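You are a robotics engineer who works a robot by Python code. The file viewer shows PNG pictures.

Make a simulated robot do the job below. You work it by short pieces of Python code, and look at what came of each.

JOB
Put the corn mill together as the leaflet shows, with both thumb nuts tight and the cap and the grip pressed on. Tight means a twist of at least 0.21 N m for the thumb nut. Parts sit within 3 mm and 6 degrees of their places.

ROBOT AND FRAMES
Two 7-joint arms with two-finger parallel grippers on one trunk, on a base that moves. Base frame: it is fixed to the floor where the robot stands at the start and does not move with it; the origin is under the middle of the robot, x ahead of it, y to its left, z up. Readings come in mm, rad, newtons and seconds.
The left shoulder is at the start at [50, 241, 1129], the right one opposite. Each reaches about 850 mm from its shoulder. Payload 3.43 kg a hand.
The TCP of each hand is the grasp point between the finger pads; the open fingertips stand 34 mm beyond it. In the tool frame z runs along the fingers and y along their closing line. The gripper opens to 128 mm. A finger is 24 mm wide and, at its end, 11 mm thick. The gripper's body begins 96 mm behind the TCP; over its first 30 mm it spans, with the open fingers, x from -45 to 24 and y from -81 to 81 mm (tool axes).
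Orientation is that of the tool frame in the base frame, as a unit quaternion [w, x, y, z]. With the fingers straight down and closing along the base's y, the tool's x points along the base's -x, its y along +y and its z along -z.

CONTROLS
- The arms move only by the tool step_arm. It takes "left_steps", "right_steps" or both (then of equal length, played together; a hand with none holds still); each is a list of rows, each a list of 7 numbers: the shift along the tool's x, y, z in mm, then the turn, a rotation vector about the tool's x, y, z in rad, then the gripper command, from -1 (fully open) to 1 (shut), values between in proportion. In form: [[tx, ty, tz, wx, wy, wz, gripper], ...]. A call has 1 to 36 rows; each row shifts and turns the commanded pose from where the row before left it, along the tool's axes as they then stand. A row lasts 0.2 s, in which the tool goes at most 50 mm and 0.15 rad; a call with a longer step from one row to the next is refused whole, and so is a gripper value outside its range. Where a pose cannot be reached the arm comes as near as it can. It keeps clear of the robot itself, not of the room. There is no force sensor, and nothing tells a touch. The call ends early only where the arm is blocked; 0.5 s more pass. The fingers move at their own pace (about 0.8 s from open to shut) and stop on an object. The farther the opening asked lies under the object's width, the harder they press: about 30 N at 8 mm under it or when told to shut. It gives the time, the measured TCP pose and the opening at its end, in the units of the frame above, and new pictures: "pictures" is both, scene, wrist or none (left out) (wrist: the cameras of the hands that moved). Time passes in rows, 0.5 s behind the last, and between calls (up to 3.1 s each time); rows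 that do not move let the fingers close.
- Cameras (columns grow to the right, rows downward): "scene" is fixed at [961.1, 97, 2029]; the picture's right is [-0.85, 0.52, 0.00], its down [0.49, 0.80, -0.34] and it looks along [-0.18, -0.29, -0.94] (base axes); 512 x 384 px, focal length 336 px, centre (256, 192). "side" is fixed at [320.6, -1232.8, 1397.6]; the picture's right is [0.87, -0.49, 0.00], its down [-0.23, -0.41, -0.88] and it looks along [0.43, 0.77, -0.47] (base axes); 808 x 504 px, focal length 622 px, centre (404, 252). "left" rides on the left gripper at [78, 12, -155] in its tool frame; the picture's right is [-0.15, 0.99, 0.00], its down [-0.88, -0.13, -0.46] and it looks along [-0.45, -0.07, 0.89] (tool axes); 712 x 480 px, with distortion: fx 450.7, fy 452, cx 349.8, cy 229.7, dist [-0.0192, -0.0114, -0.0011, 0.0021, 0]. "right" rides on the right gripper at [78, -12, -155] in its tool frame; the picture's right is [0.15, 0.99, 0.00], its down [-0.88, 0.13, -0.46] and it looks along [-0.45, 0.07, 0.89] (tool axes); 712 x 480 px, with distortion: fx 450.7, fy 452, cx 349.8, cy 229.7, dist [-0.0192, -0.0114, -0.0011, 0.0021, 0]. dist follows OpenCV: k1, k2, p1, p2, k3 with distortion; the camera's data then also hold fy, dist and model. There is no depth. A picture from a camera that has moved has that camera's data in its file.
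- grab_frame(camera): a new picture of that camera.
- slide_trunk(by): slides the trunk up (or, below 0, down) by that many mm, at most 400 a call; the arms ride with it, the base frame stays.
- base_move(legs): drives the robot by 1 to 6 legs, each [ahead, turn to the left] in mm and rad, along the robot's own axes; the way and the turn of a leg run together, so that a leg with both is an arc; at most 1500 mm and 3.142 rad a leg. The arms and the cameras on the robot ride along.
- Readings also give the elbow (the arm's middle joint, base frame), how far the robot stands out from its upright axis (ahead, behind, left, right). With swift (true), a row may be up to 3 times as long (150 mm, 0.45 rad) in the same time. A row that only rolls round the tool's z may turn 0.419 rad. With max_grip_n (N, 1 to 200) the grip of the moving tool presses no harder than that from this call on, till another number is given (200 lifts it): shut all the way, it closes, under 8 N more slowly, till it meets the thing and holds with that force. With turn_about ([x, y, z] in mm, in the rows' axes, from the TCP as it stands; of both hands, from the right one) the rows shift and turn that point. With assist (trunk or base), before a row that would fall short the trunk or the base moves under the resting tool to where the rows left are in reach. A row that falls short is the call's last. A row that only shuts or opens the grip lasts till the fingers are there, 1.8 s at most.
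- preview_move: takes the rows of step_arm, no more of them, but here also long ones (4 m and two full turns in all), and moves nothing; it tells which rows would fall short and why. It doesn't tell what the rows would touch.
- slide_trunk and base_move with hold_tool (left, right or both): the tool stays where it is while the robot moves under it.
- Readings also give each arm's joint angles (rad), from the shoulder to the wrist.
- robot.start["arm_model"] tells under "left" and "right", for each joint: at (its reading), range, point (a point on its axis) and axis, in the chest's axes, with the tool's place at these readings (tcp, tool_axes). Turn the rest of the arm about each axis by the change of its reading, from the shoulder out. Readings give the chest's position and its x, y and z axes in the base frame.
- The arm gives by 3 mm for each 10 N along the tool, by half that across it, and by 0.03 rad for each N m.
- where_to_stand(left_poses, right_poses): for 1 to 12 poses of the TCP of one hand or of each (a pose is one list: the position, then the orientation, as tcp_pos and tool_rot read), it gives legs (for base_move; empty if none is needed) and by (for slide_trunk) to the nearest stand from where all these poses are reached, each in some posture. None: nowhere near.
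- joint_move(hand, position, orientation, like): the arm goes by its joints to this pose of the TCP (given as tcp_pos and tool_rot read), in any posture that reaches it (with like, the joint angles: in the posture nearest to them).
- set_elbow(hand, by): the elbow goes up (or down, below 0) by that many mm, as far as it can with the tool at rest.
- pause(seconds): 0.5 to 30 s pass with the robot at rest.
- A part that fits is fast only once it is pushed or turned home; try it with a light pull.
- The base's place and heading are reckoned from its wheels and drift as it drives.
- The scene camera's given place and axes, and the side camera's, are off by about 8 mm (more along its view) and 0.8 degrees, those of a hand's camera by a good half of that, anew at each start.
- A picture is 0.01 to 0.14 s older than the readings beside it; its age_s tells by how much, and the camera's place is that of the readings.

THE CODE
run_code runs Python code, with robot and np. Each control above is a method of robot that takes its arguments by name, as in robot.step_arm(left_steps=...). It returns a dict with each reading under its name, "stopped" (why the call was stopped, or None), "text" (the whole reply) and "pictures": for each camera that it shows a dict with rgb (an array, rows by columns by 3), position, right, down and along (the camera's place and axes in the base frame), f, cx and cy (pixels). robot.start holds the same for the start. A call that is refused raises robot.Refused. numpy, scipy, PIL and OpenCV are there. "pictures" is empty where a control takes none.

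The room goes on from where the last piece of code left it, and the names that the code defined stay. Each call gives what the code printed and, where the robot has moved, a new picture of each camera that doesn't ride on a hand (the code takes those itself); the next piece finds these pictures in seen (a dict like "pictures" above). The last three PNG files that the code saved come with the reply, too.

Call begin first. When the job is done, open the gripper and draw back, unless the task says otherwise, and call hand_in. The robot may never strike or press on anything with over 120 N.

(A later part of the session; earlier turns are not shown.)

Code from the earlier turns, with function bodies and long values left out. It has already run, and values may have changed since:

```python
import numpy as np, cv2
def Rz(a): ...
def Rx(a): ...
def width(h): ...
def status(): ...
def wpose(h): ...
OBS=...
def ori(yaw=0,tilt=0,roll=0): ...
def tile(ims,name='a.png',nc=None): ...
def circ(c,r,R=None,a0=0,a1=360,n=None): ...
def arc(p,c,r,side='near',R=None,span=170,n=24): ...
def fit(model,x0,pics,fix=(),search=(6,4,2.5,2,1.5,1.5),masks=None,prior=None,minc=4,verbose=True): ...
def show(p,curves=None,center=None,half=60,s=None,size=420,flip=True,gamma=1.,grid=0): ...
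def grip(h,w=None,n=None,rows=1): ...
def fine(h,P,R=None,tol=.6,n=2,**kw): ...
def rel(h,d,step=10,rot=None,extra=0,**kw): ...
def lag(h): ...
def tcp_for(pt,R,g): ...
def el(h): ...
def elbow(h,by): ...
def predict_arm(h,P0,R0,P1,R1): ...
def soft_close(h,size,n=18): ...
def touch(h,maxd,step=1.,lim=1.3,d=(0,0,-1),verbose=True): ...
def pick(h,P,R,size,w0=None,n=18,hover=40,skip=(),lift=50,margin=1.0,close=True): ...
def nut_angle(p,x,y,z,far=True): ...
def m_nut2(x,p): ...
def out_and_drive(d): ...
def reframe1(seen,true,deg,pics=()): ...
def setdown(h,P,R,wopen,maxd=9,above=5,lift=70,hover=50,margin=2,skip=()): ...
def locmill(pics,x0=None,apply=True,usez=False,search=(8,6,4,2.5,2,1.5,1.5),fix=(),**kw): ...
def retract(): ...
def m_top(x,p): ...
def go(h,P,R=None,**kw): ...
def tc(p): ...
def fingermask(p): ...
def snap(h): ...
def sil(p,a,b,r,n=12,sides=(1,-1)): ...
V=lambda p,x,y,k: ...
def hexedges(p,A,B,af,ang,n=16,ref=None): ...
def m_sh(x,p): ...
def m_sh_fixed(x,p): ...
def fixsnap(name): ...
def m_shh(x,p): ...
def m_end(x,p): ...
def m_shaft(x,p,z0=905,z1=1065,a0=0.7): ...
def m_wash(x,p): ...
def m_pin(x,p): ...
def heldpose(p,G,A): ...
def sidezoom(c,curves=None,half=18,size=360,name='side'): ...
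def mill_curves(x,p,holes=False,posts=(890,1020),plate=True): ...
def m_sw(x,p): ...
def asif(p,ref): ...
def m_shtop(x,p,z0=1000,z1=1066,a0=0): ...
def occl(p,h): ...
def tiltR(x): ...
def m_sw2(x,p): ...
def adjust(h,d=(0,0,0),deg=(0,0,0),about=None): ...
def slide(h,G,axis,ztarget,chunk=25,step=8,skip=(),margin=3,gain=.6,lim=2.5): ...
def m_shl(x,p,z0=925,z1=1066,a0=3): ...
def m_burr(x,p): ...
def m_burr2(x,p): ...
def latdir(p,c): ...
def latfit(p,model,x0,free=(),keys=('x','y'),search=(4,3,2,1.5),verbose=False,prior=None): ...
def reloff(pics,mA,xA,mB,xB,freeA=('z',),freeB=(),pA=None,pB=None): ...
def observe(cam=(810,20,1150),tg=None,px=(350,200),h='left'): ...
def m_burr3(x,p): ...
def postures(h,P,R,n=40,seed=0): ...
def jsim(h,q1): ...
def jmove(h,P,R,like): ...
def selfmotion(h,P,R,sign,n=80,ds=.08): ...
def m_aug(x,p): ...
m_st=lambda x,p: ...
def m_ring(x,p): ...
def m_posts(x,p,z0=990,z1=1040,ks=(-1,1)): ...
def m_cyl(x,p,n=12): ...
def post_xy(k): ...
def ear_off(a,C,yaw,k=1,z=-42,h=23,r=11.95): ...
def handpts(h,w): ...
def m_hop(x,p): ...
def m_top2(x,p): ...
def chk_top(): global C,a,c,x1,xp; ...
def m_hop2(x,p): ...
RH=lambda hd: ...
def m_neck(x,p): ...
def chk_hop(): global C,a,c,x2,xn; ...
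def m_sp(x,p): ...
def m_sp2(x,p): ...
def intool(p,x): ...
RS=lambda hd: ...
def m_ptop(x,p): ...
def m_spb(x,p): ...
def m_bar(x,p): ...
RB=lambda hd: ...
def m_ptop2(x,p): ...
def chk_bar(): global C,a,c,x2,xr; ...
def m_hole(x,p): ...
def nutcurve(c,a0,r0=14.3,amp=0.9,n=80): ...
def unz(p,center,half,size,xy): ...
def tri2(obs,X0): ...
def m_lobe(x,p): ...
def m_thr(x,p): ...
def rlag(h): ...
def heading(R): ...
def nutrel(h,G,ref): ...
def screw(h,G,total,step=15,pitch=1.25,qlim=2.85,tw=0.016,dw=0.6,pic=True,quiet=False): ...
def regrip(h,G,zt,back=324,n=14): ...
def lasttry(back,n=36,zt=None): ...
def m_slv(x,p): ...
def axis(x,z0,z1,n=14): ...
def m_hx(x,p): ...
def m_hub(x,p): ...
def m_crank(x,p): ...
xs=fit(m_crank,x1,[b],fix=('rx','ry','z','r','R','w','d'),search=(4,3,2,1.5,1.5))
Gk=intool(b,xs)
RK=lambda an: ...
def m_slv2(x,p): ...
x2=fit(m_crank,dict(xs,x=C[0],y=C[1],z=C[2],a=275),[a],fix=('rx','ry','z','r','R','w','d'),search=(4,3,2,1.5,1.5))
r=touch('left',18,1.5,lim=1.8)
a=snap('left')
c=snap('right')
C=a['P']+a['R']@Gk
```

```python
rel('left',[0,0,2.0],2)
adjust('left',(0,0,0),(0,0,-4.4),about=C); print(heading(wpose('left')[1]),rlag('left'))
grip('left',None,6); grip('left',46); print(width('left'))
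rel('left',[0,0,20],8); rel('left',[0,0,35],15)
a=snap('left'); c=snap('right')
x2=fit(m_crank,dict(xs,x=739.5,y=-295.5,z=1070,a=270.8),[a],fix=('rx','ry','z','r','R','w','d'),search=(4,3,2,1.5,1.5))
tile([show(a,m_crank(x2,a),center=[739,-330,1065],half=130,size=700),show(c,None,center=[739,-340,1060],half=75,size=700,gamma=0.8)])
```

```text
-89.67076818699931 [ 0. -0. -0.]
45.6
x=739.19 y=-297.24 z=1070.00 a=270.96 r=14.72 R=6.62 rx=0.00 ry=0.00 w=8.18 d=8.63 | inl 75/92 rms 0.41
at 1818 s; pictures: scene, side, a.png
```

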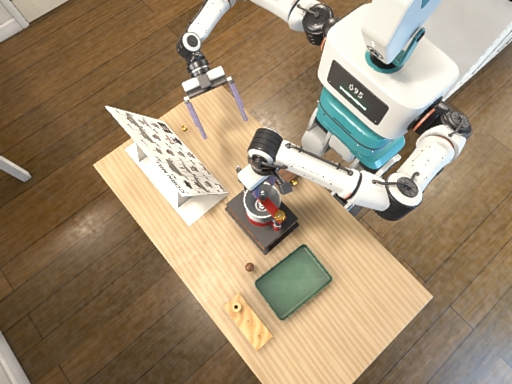

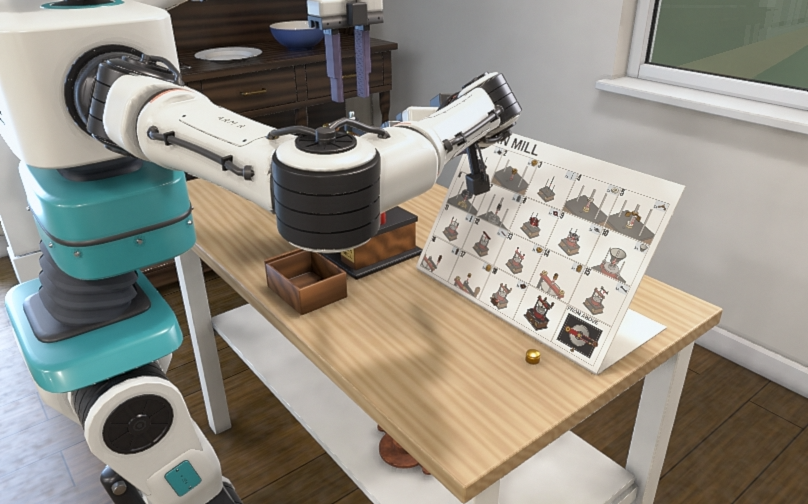

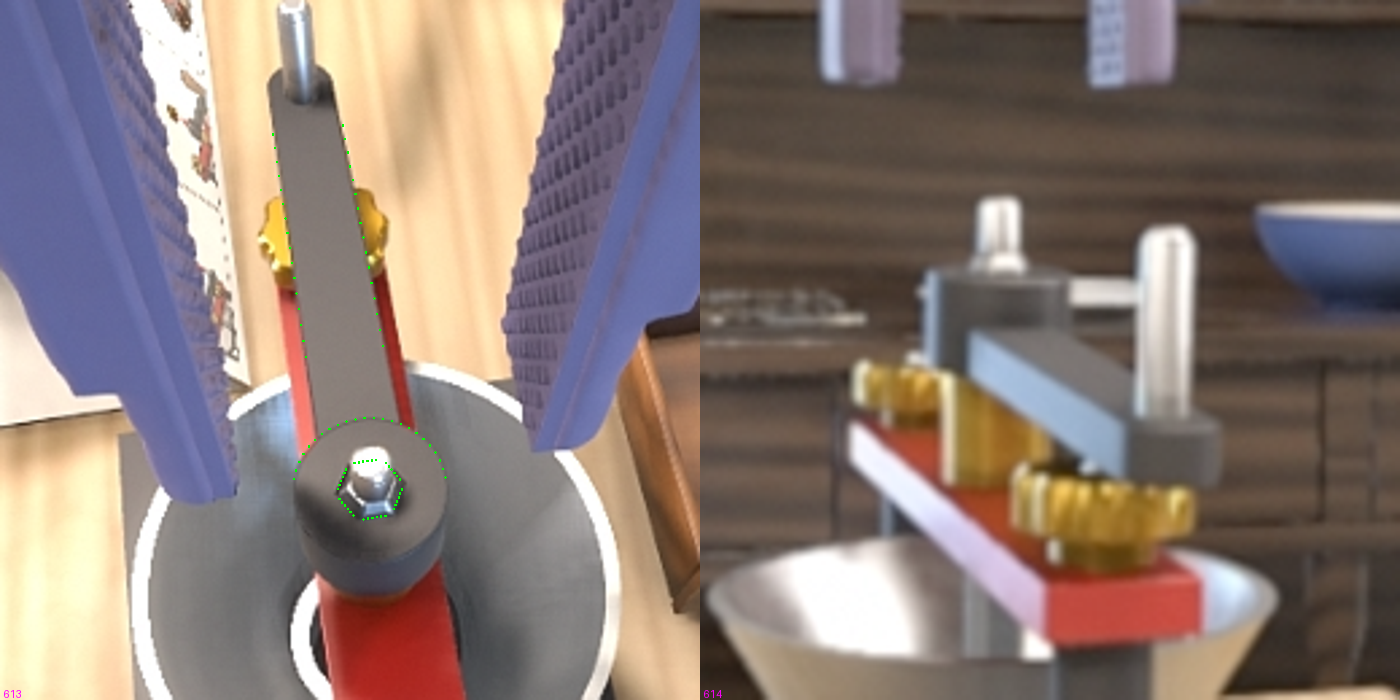

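```python
OBS['hub']=('cyl',739.3,-296.5,1049,1071,15.3); OBS['arm']=('box',(740.3,-356,1054),(8.5,60,6)); OBS['pin']=('cyl',741,-405,1058,1091,4.3)
def m_pin2(x,p):
    Q=tiltR(x); c=np.array([x['x'],x['y'],x['z']]); u=Q[:,2]
    return sil(p,c-u*27,c-u*4,x['r'],14)+[arc(p,c,2.6,'far',Q,span=100,n=8),arc(p,c-u*x['h'],x['r'],'near',Q,span=120,n=8)]
xpin=fit(m_pin2,dict(x=741,y=-405,z=1088,r=4,h=30,rx=0,ry=0),[a,c],fix=('rx','ry'))
im=[show(p,m_pin2(xpin,p),center=[741,-405,1075],half=45,size=500) for p in (a,c)]
go('left',[760,-230,1150],ori(-70,10)); grip('left',70)
go('left',[850,-110,1010],ori(-60,25))
go('left',[865,-135,915],ori(-60,35)); GP=[snap('left')]
go('left',[885,-140,930],ori(-90,15)); GP.append(snap('left')); status()
tile(im+[show(p,None,center=[892.5,-183,830],half=75,size=500) for p in GP],nc=4)
```

```text
x=740.78 y=-405.13 z=1086.24 r=4.08 h=29.10 rx=0.00 ry=0.00 | inl 78/88 rms 0.34
left [997.7, 35.4, 930.9] [0.091, 0.709, 0.693, -0.091] w 69.7 q [1.44, 0.278, -1.518, 0.6, 1.733, -1.395, -1.285] el [714.3, 179.9, 1188.2]
right [786.0, -377.8, 1095.1] [0.379, -0.474, 0.719, 0.339] w 127.8 q [1.154, 1.445, -1.175, 1.859, 2.485, -1.018, -1.079] el [449.2, -670.8, 1209.6]
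base [350.5, -124.3, -0.017] chest [352.1, -122.2, 1227.3] trunk [-399.0, 2.0] out [706.0, 280.0, 365.0, 606.0] t 1826.1
at 1826 s; pictures: scene, side, a.png
```

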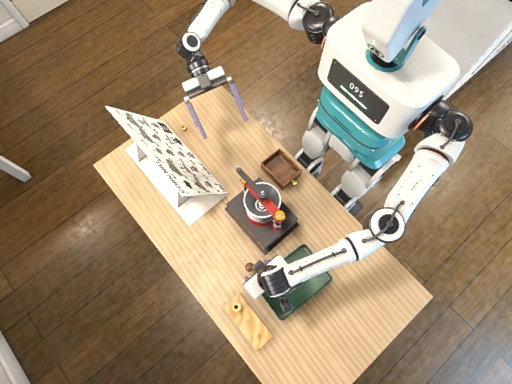

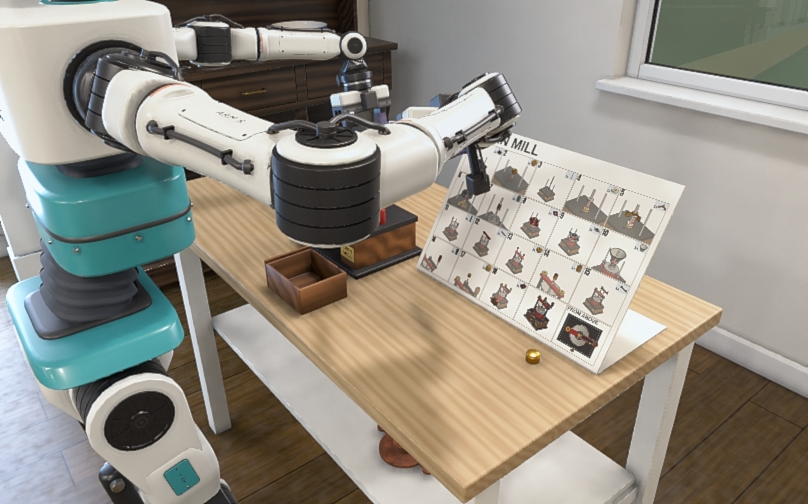

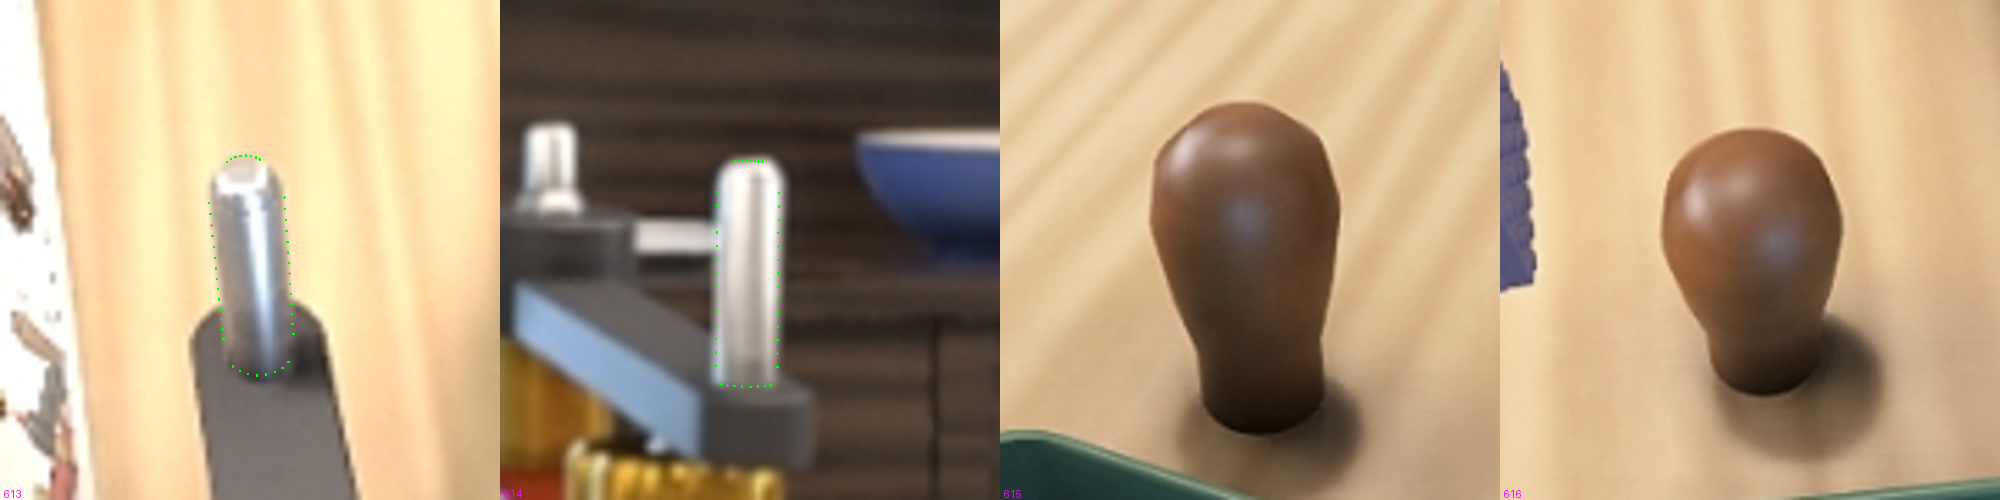

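```python
def conesil(p,c,u,z0,r0,z1,r1,n):
    cam=np.array(p['position'],float); out=[]
    for sg in (1,-1):
        pts=[]
        for t in np.linspace(0.12,0.88,n):
            z=z0+t*(z1-z0); r=r0+t*(r1-r0); o=c+u*z; d=cam-o; dz=d@u; e=d-dz*u; D=np.linalg.norm(e); e/=D; f=np.cross(u,e)
            k=(r1-r0)/(z1-z0); cs=np.clip((r+k*dz)/D,-1,1); pts.append(o+r*(cs*e+sg*np.sqrt(1-cs*cs)*f))
        pts=np.array(pts); T=np.gradient(pts,axis=0); T/=np.linalg.norm(T,axis=1)[:,None]; out.append((pts,T))
    return out
def m_grip(x,p):
    Q=tiltR(x); c=np.array([x['x'],x['y'],x['z']]); u=Q[:,2]
    return [arc(p,c+u*0.3,x['r0'],'near',Q,span=140,n=14)]+conesil(p,c,u,0,x['r0'],x['h1'],x['r0'],6)+conesil(p,c,u,x['h1'],x['r0'],x['h2'],x['r2'],14)
xg=fit(m_grip,dict(x=892.5,y=-183,z=801.3,r0=10.5,h1=13,h2=40,r2=14.7,rx=0,ry=0),GP,fix=('rx','ry','h1','h2'))
def rings(x,p,L): return [circ(np.array([x['x'],x['y'],x['z']+h]),r,np.eye(3),n=36) for h,r in L]
tile([show(p,m_grip(xg,p)+rings(xg,p,[(40,xg['r2']),(52,11),(58,2)]),center=[892.5,-183,830],half=65,size=800) for p in GP])
```

```text
x=891.41 y=-181.05 z=799.93(±0.46) r0=11.22 h1=13.00 h2=40.00 r2=16.45 rx=0.00 ry=0.00 | inl 103/108 rms 0.41
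at 1826 s; pictures: a.png
```

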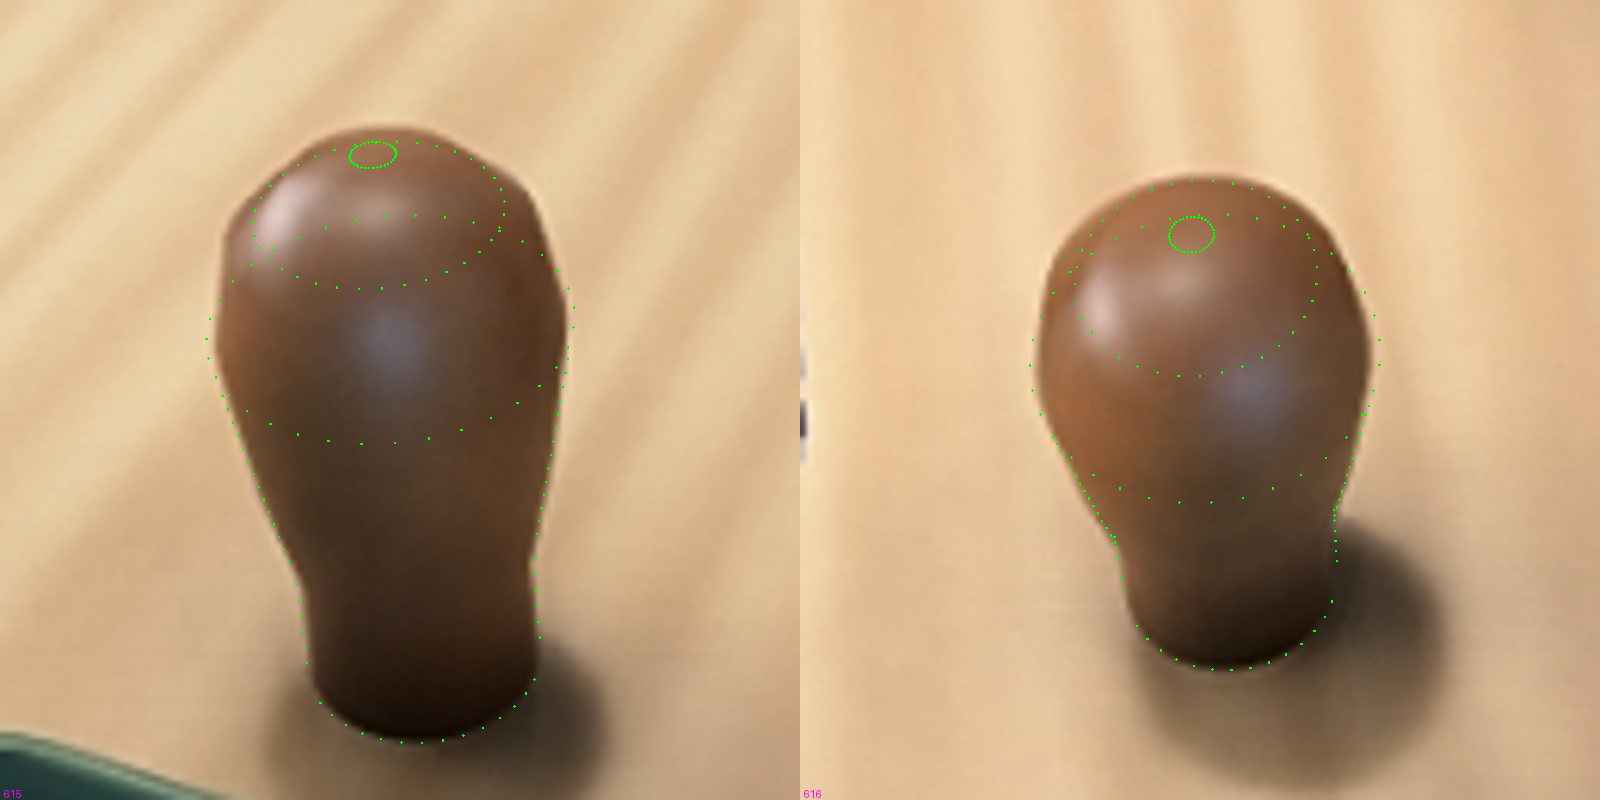

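```python
OBS.pop('grip')
def m_grip(x,p):
    Q=tiltR(x); c=np.array([x['x'],x['y'],x['z']]); u=Q[:,2]
    return [arc(p,c+u*0.3,x['r0'],'near',Q,span=140,n=14)]+conesil(p,c,u,0,x['r0'],13,x['r1'],6)+conesil(p,c,u,13,x['r1'],30,x['r2'],10)
xg=fit(m_grip,dict(x=891.4,y=-181,z=800.3,r0=11.3,r1=10.8,r2=14.4,rx=0,ry=0),GP,fix=('rx','ry'))
Rp=ori(-60,22); Pp=tcp_for([xg['x'],xg['y'],841],Rp,(0,0,19))
grip('left',52); print(width('left'))
go('left',Pp+[-5,10,45],Rp,margin=5)
go('left',Pp,Rp,margin=4,step=10); fine('left',Pp,Rp,n=1,margin=4)
a=snap('left'); x1=fit(m_grip,xg,[a],fix=('rx','ry','z','r0','r1','r2')); g=intool(a,dict(x1,z=x1['z']+40.5)); print(g)
tile([show(a,m_grip(x1,a),center=[891,-181,830],half=120,size=800)])
```

```text
x=891.39 y=-181.03 z=799.61(±0.53) r0=10.91 r1=11.14 r2=14.81 rx=0.00 ry=0.00 | inl 91/92 rms 0.34
53.4
x=891.80 y=-180.93 z=799.61 r0=10.91 r1=11.14 r2=14.81 rx=0.00 ry=0.00 | inl 46/46 rms 0.20
[-0.13 -0.12 20.03]
at 1833 s; pictures: scene, side, a.png
```

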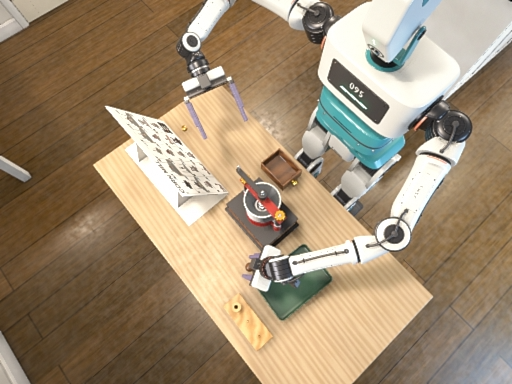

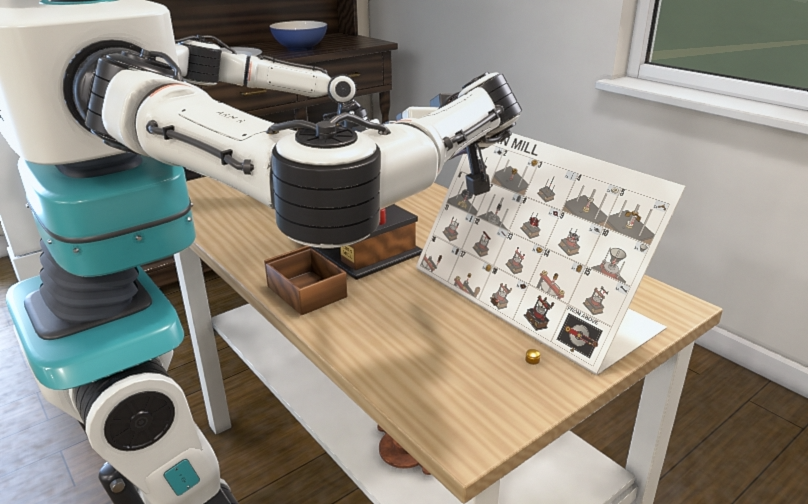

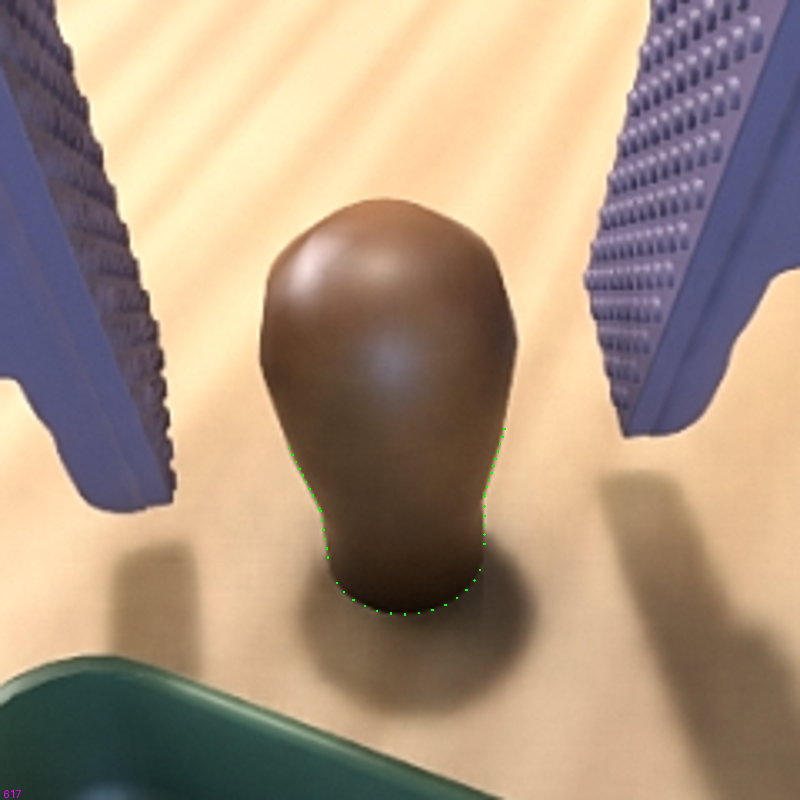

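```python
soft_close('left',32,30); print(width('left'))
b=snap('left'); xs=fit(m_grip,x1,[b],fix=('rx','ry','z','r0','r1','r2')); Gp=intool(b,xs); Rg=b['R']; print(Gp)
rel('left',[0,0,15],5); rel('left',[0,0,45],15)
a2=snap('left'); C=a2['P']+a2['R']@Gp
x2=fit(m_grip,dict(xs,x=C[0],y=C[1],z=C[2]),[a2],fix=('rx','ry','z','r0','r1','r2')); print(intool(a2,x2),width('left'))
tile([show(b,m_grip(xs,b),center=[891,-181,830],half=100,size=600),show(a2,m_grip(x2,a2),center=C+[0,0,30],half=100,size=600)])
```

```text
30.3
x=891.66 y=-180.52 z=799.61 r0=10.91 r1=11.14 r2=14.81 rx=0.00 ry=0.00 | inl 46/46 rms 0.23
[15.17 -0.07 57.27]
x=891.33 y=-180.99 z=860.01 r0=10.91 r1=11.14 r2=14.81 rx=0.00 ry=0.00 | inl 46/46 rms 0.27
[15.11 -0.05 57.29] 30.3
at 1838 s; pictures: scene, side, a.png
```

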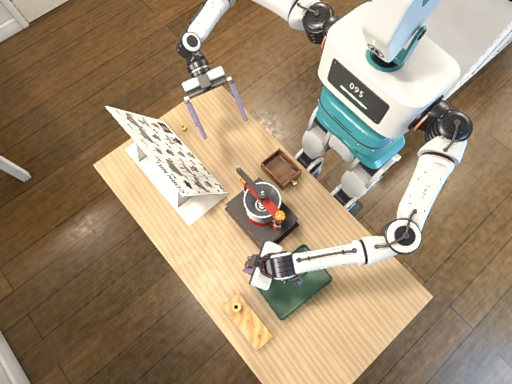

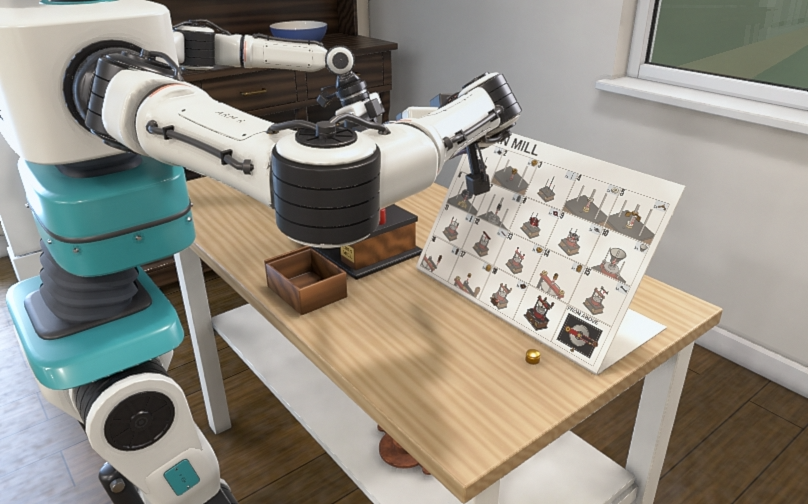

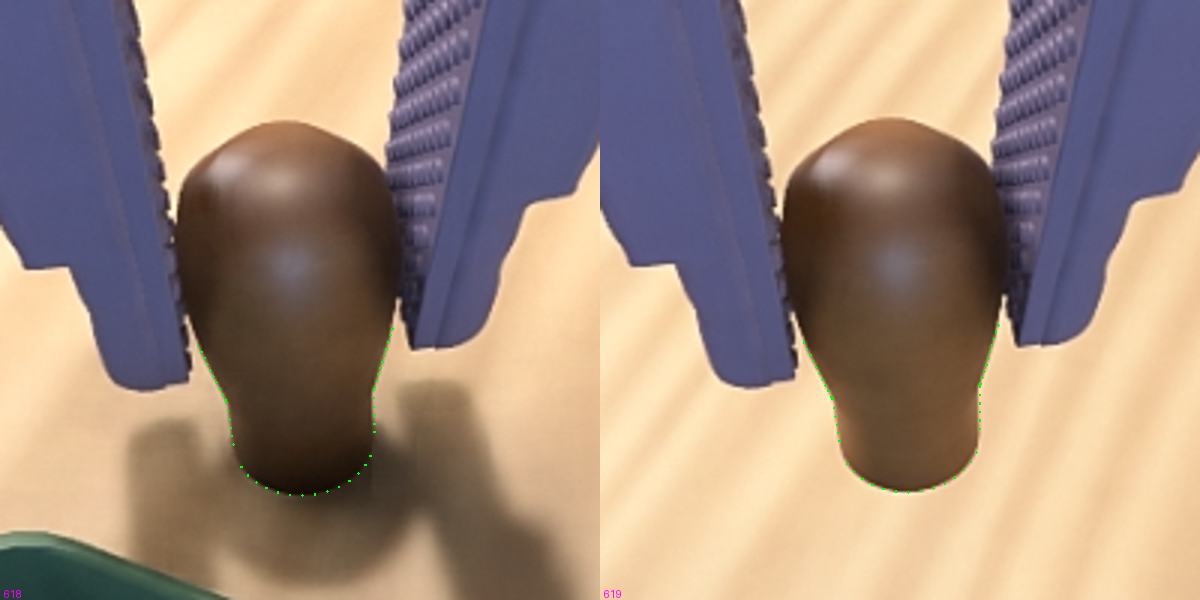

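```python
RP=lambda hd: Rz(np.radians(hd+60))@Rg
P0,R0=wpose('left'); go('left',P0+[-10,10,150],R0)
go('left',tcp_for([820,-190,1130],RP(-40),Gp),RP(-40))
Rp=Rx(np.radians(1.3))@RP(-10)
go('left',tcp_for([741,-405,1145],Rp,Gp),Rp,margin=10)
c0=snap('right'); C0=wpose('left')[0]+wpose('left')[1]@Gp
go('left',tcp_for([740.8,-405.1,1100],Rp,Gp),Rp,margin=5,step=15); fine('left',tcp_for([740.8,-405.1,1100],Rp,Gp),Rp,n=1,margin=5)
a=snap('left'); c=snap('right'); C=a['P']+a['R']@Gp; print(C); status()
x2=fit(m_grip,dict(xs,x=C[0],y=C[1],z=C[2],rx=1.3),[a],fix=('rx','ry','z','r0','r1','r2')); print(intool(a,x2))
tile([show(c0,None,center=C0,half=45,size=600,gamma=0.6),show(a,m_grip(x2,a)+axis(x2,1055,1095),center=C-[0,0,10],half=70,size=600),show(c,m_grip(x2,c)+axis(x2,1055,1095),center=C,half=70,size=600,gamma=0.7)])
```

```text
[ 740.38 -405.05 1099.81]
left [839.4, -225.6, 1158.3] [0.194, 0.1, 0.976, -0.006] w 30.3 q [2.004, -0.042, -1.59, 1.351, 1.627, -1.518, 1.216] el [687.2, 77.6, 1348.7]
right [786.1, -377.9, 1095.0] [0.38, -0.473, 0.72, 0.338] w 127.8 q [1.161, 1.445, -1.164, 1.859, 2.484, -1.026, -1.065] el [446.8, -669.3, 1207.6]
base [350.5, -124.3, -0.017] chest [352.8, -124.3, 1222.0] trunk [-394.0, 7.0] out [519.0, 280.0, 294.0, 606.0] t 1846.3
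x=740.31 y=-405.07 z=1099.81 r0=10.91 r1=11.14 r2=14.81 rx=1.30 ry=0.00 | inl 44/46 rms 0.29
[15.23 -0.1  57.24]
at 1846 s; pictures: scene, side, a.png
```

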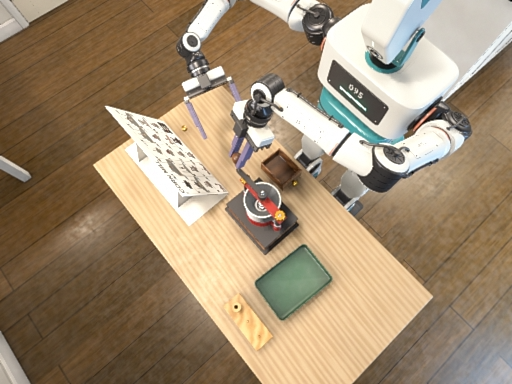

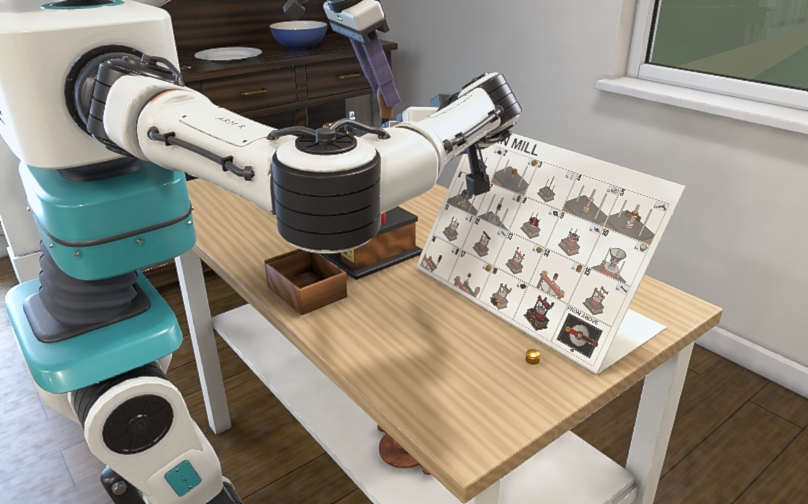

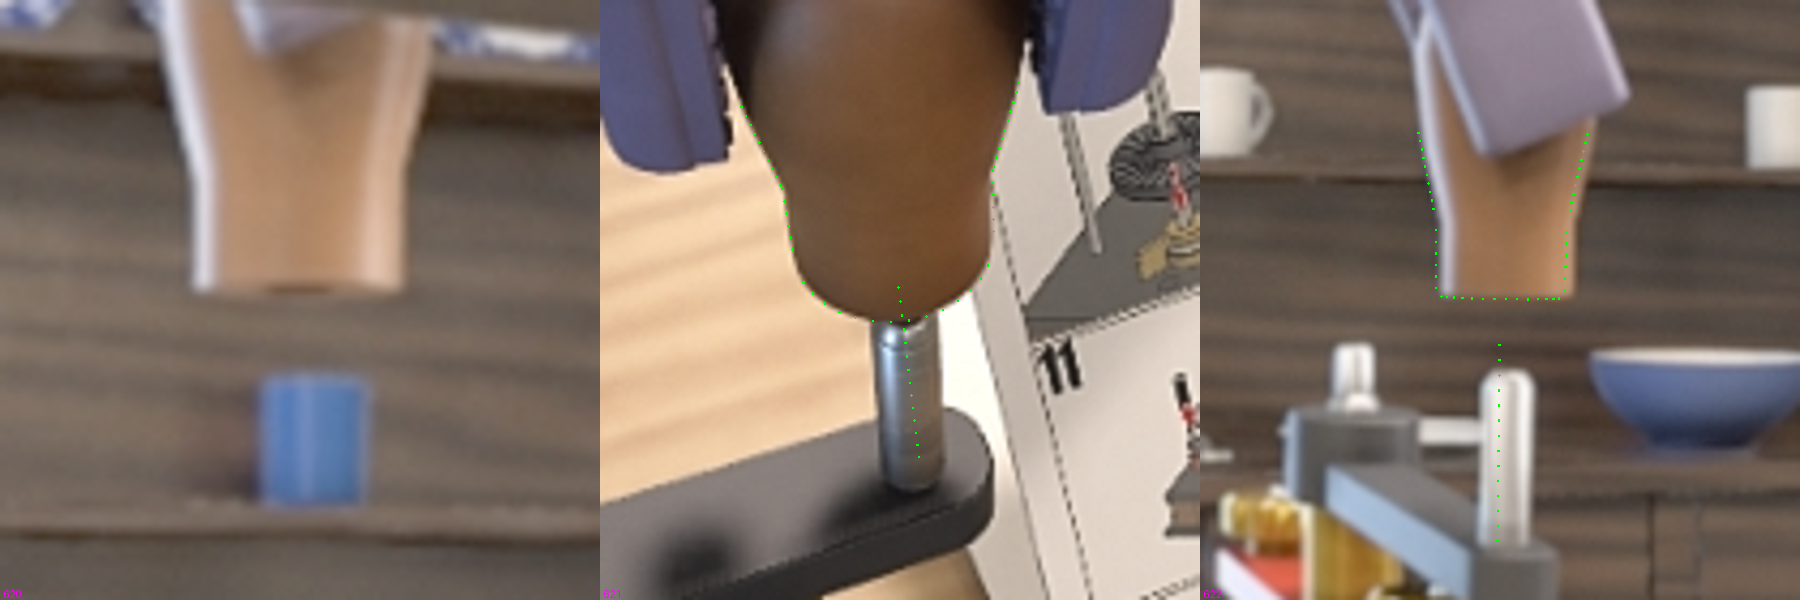

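```python
rel('left',[0,0,-9],5)
r=touch('left',36,1.5,lim=2.2)
a=snap('left'); c=snap('right'); C=a['P']+a['R']@Gp; print(C,lag('left'))
x2=fit(m_grip,dict(xs,x=C[0],y=C[1],z=C[2],rx=1.3),[a],fix=('rx','ry','z','r0','r1','r2')); print(intool(a,x2))
tile([show(a,m_grip(x2,a),center=C+[0,0,10],half=90,size=600),show(c,None,center=[741,-405,1075],half=70,size=600,gamma=0.7)])
```

```text
touch [(1.5, 0.1), (3.0, -0.0), (4.5, 0.8), (6.0, -0.1), (7.5, -0.2), (9.0, 0.5), (10.5, 0.4), (12.0, -0.4), (13.5, -0.5), (15.0, 0.3), (16.5, 0.4), (18.0, -1.1), (19.5, -0.2), (21.0, -0.4), (22.5, 0.3), (24.0, 0.0), (25.5, -0.2), (27.0, -0.1), (28.5, -0.2), (30.0, -0.3), (31.5, -0.3), (33.0, 0.1), (34.5, 0.1), (36.0, 1.3)] free pos [ 733.25 -404.53 1115.13]
[ 741.16 -404.26 1056.19] [-0.    0.76  1.37]
x=741.01 y=-404.26 z=1056.19 r0=10.91 r1=11.14 r2=14.81 rx=1.30 ry=0.00 | inl 45/46 rms 0.35
[15.31 -0.09 57.21]
at 1859 s; pictures: scene, side, a.png
```

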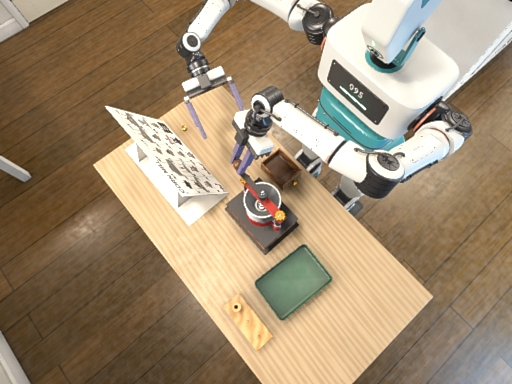

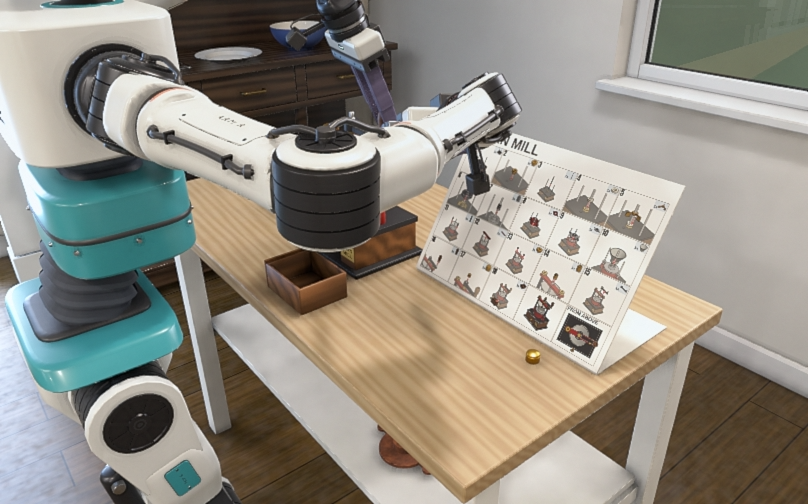

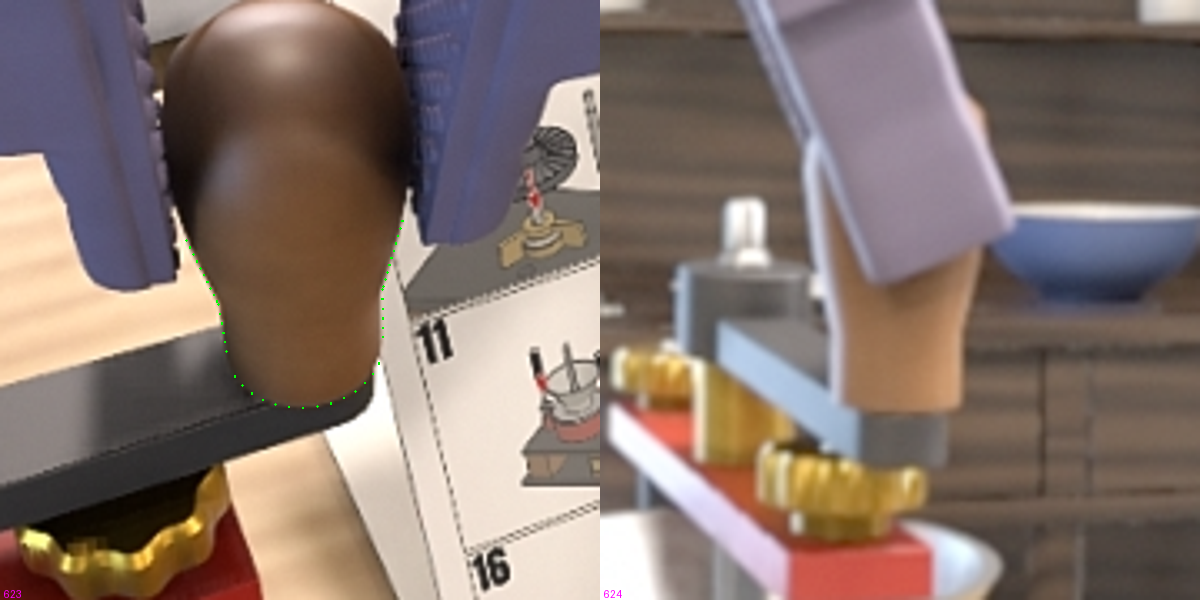

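```python
def press(h,G,maxlag,step=1.5,maxd=20,obs=None,ctr=None,half=40,d=(0,0,-1)):
    l0=lag(h); d=np.array(d,float); out=[]; done=0
    while done<maxd:
        rel(h,d*step,3); done+=step
        P,R=wpose(h); l=lag(h); 
        print('%.1f'%done,np.round(P+R@G,1),'lag',np.round(l,1),'w',width(h))
        if obs: out.append(snap(obs))
        if -l@d>maxlag: break
    return out,done
cs,done=press('left',Gp,7.5,obs='right')
a=snap('left'); C=a['P']+a['R']@Gp
x2=fit(m_grip,dict(xs,x=C[0],y=C[1],z=C[2],rx=1.3),[a],fix=('rx','ry','z','r0','r1','r2')); print(intool(a,x2))
sel=[c]+cs[::max(1,len(cs)//3)][:3]+[cs[-1]]
tile([show(p,None,center=[741,-405,1056],half=40,size=400,gamma=0.7) for p in sel]+[show(a,m_grip(x2,a),center=C+[0,0,5],half=70,size=400)],nc=3)
```

```text
1.5 [ 740.6 -403.8 1056.6] lag [-0.7  1.   3. ] w 30.3
3.0 [ 740.8 -404.7 1055.6] lag [-0.7  0.3  3.5] w 30.3
4.5 [ 740.5 -405.  1054.2] lag [-0.9  0.1  3.6] w 30.3
6.0 [ 740.4 -405.2 1053.8] lag [-1.   0.   4.7] w 30.3
7.5 [ 739.9 -405.9 1053.9] lag [-1.7 -0.5  6.3] w 30.3
9.0 [ 740.1 -405.8 1054. ] lag [-1.6 -0.4  7.9] w 29.9
x=739.80 y=-405.00 z=1053.68 r0=10.91 r1=11.14 r2=14.81 rx=1.30 ry=0.00 | inl 34/46 rms 0.51
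[15.43  0.77 57.18]
at 1862 s; pictures: scene, side, a.png
```

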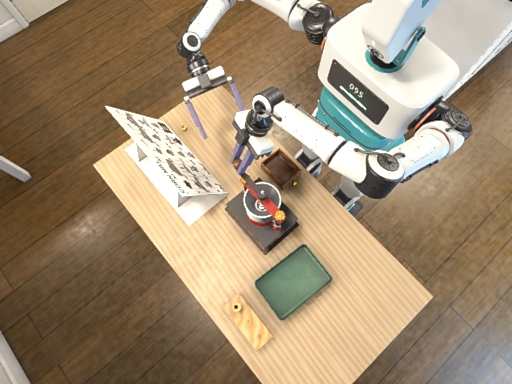

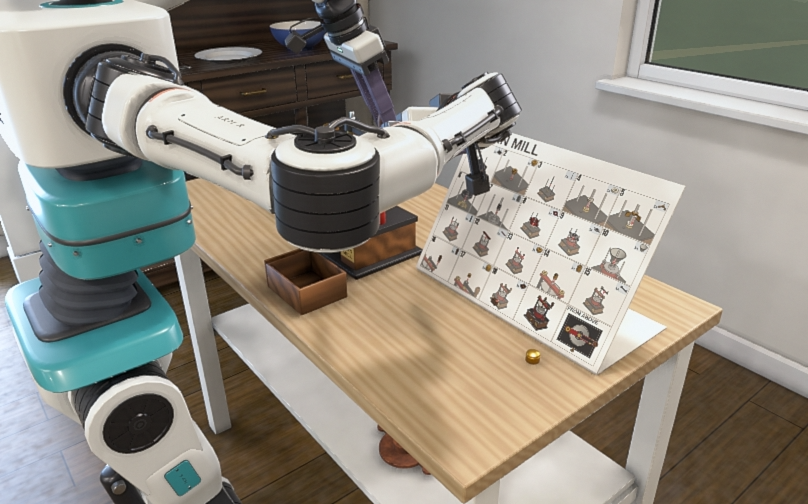

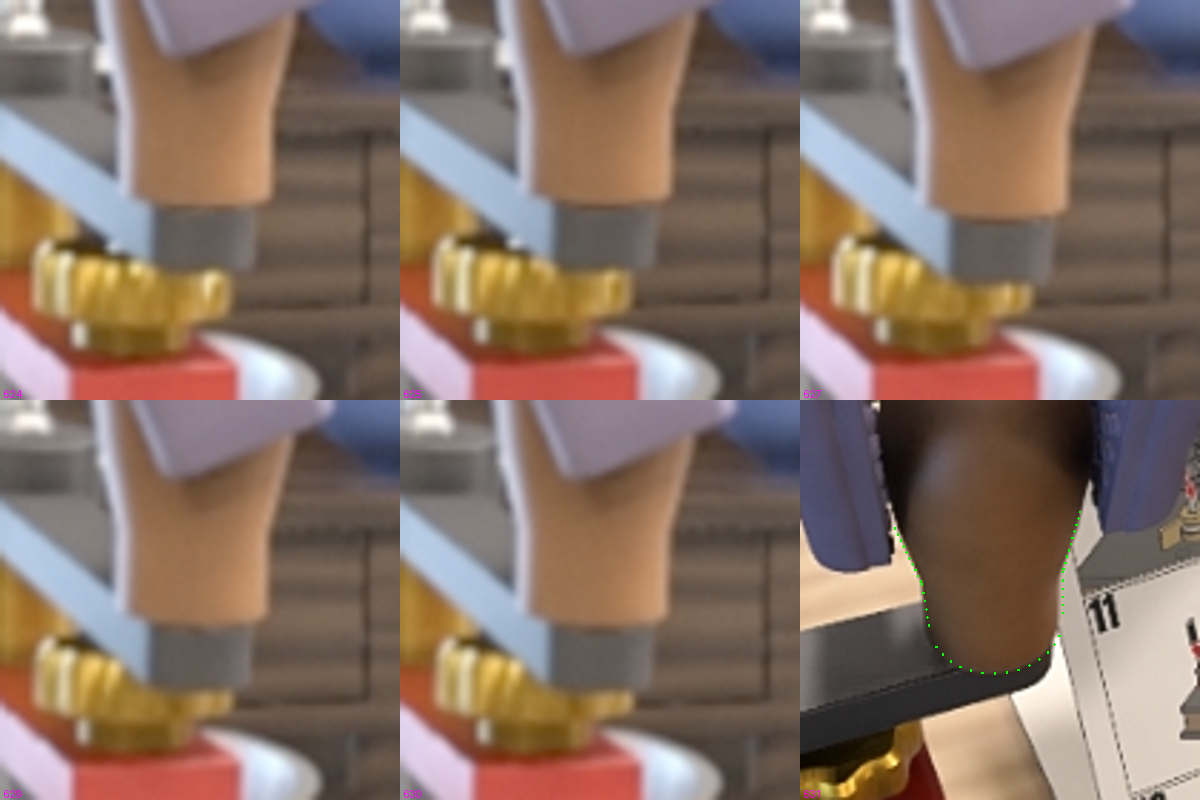

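```python
rel('left',[0,0,9],3); print(wpose('left')[0]+wpose('left')[1]@Gp,lag('left'))
cs=[snap('right')]
for k in range(5):
    rel('left',[0,0,1.5],3); l=lag('left'); print(wpose('left')[0]+wpose('left')[1]@Gp,l); cs.append(snap('right'))
    if l[2]<-2.2: break
tile([show(p,None,center=[741,-385,1060],half=50,size=500,gamma=0.7) for p in cs],nc=3)
```

```text
[ 739.72 -405.96 1055.5 ] [-1.37 -0.21  0.46]
[ 739.74 -405.8  1055.81] [-1.19  0.06 -0.71]
[ 739.94 -405.05 1057.27] [-0.89  0.63 -0.73]
[ 741.9  -404.84 1058.95] [ 0.88  0.55 -0.57]
[ 741.22 -404.64 1061.02] [ 0.24  0.65 -0.01]
[ 740.58 -404.29 1062.35] [-0.46  1.   -0.19]
at 1865 s; pictures: scene, side, a.png
```

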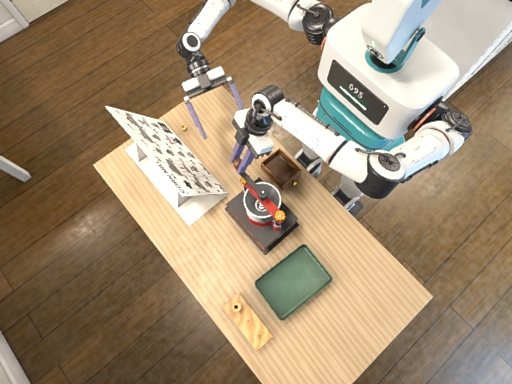

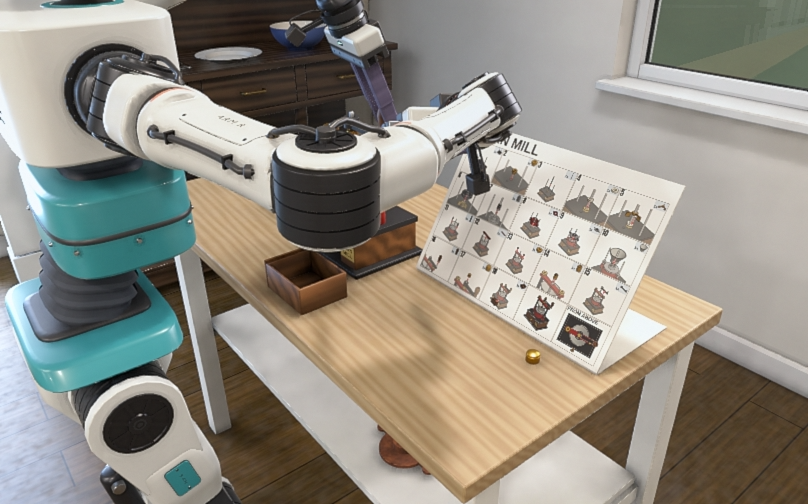

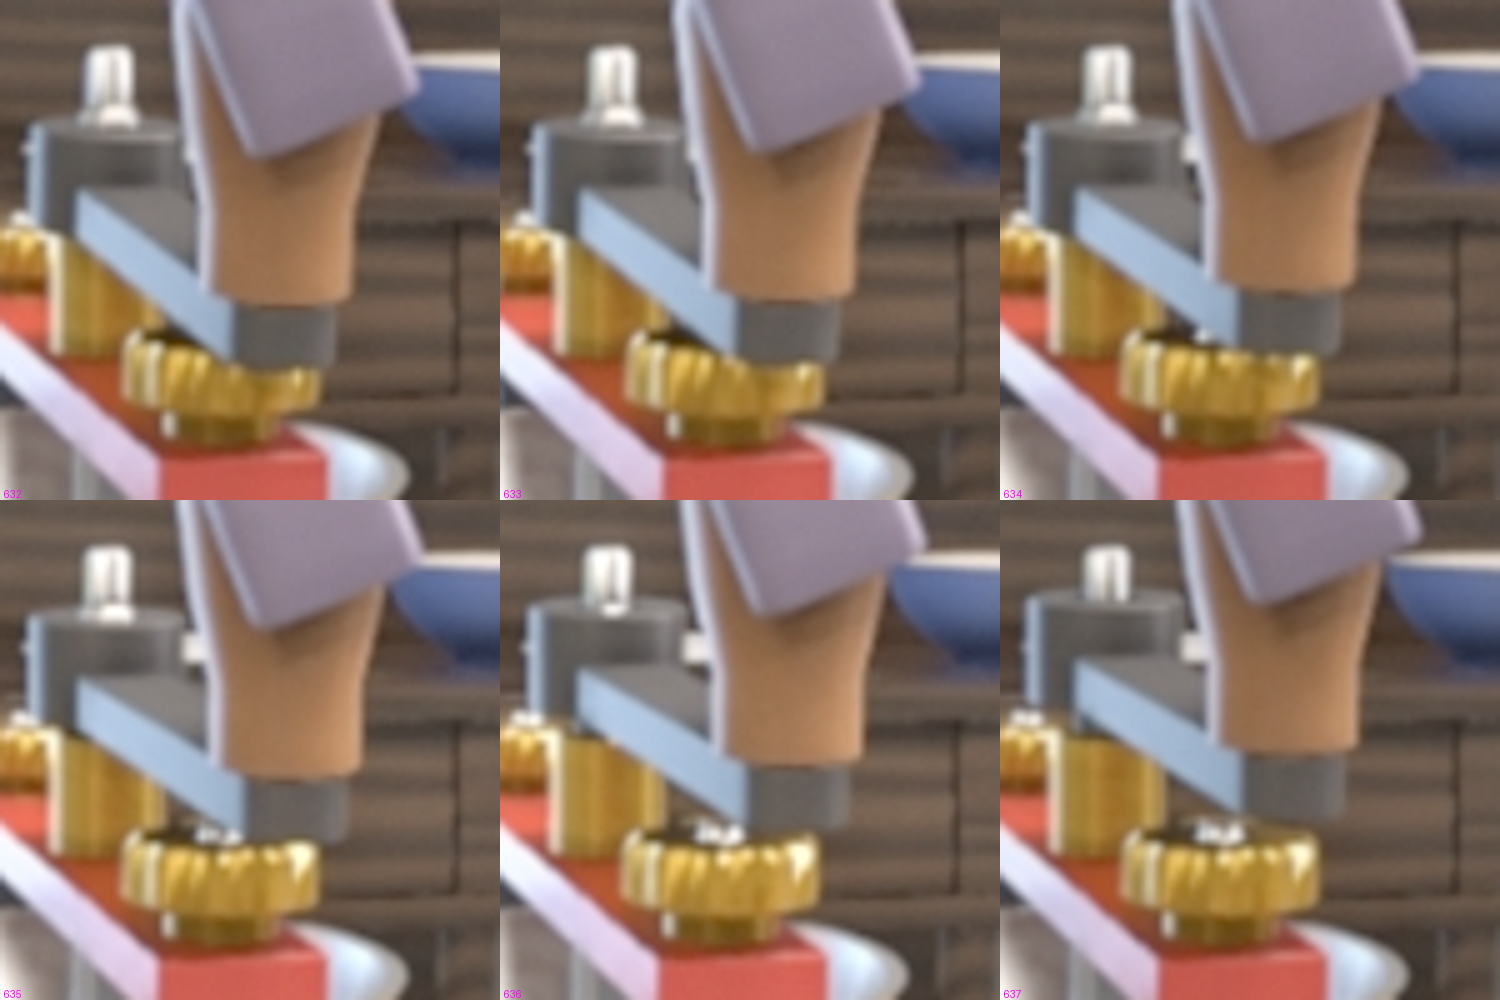

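```python
rel('left',[0,0,-3],3); rel('left',[0,0,-2.5],3); print(wpose('left')[0]+wpose('left')[1]@Gp,lag('left'))
c0=snap('right')
grip('left',None,6); grip('left',50); print(width('left'))
rel('left',[-8,0,20],8); rel('left',[-25,0,45],15)
a=snap('left'); c=snap('right')
OBS['pin']=('cyl',741,-406,1055,1120,16.5)
tile([show(c0,None,center=[741,-385,1070],half=65,size=600,gamma=0.7),show(c,None,center=[741,-385,1070],half=65,size=600,gamma=0.7),show(a,None,center=[741,-360,1060],half=170,size=600)],nc=3)
```

```text
[ 741.59 -405.07 1059.  ] [ 0.34 -0.11  1.94]
49.7
at 1870 s; pictures: scene, side, a.png
```

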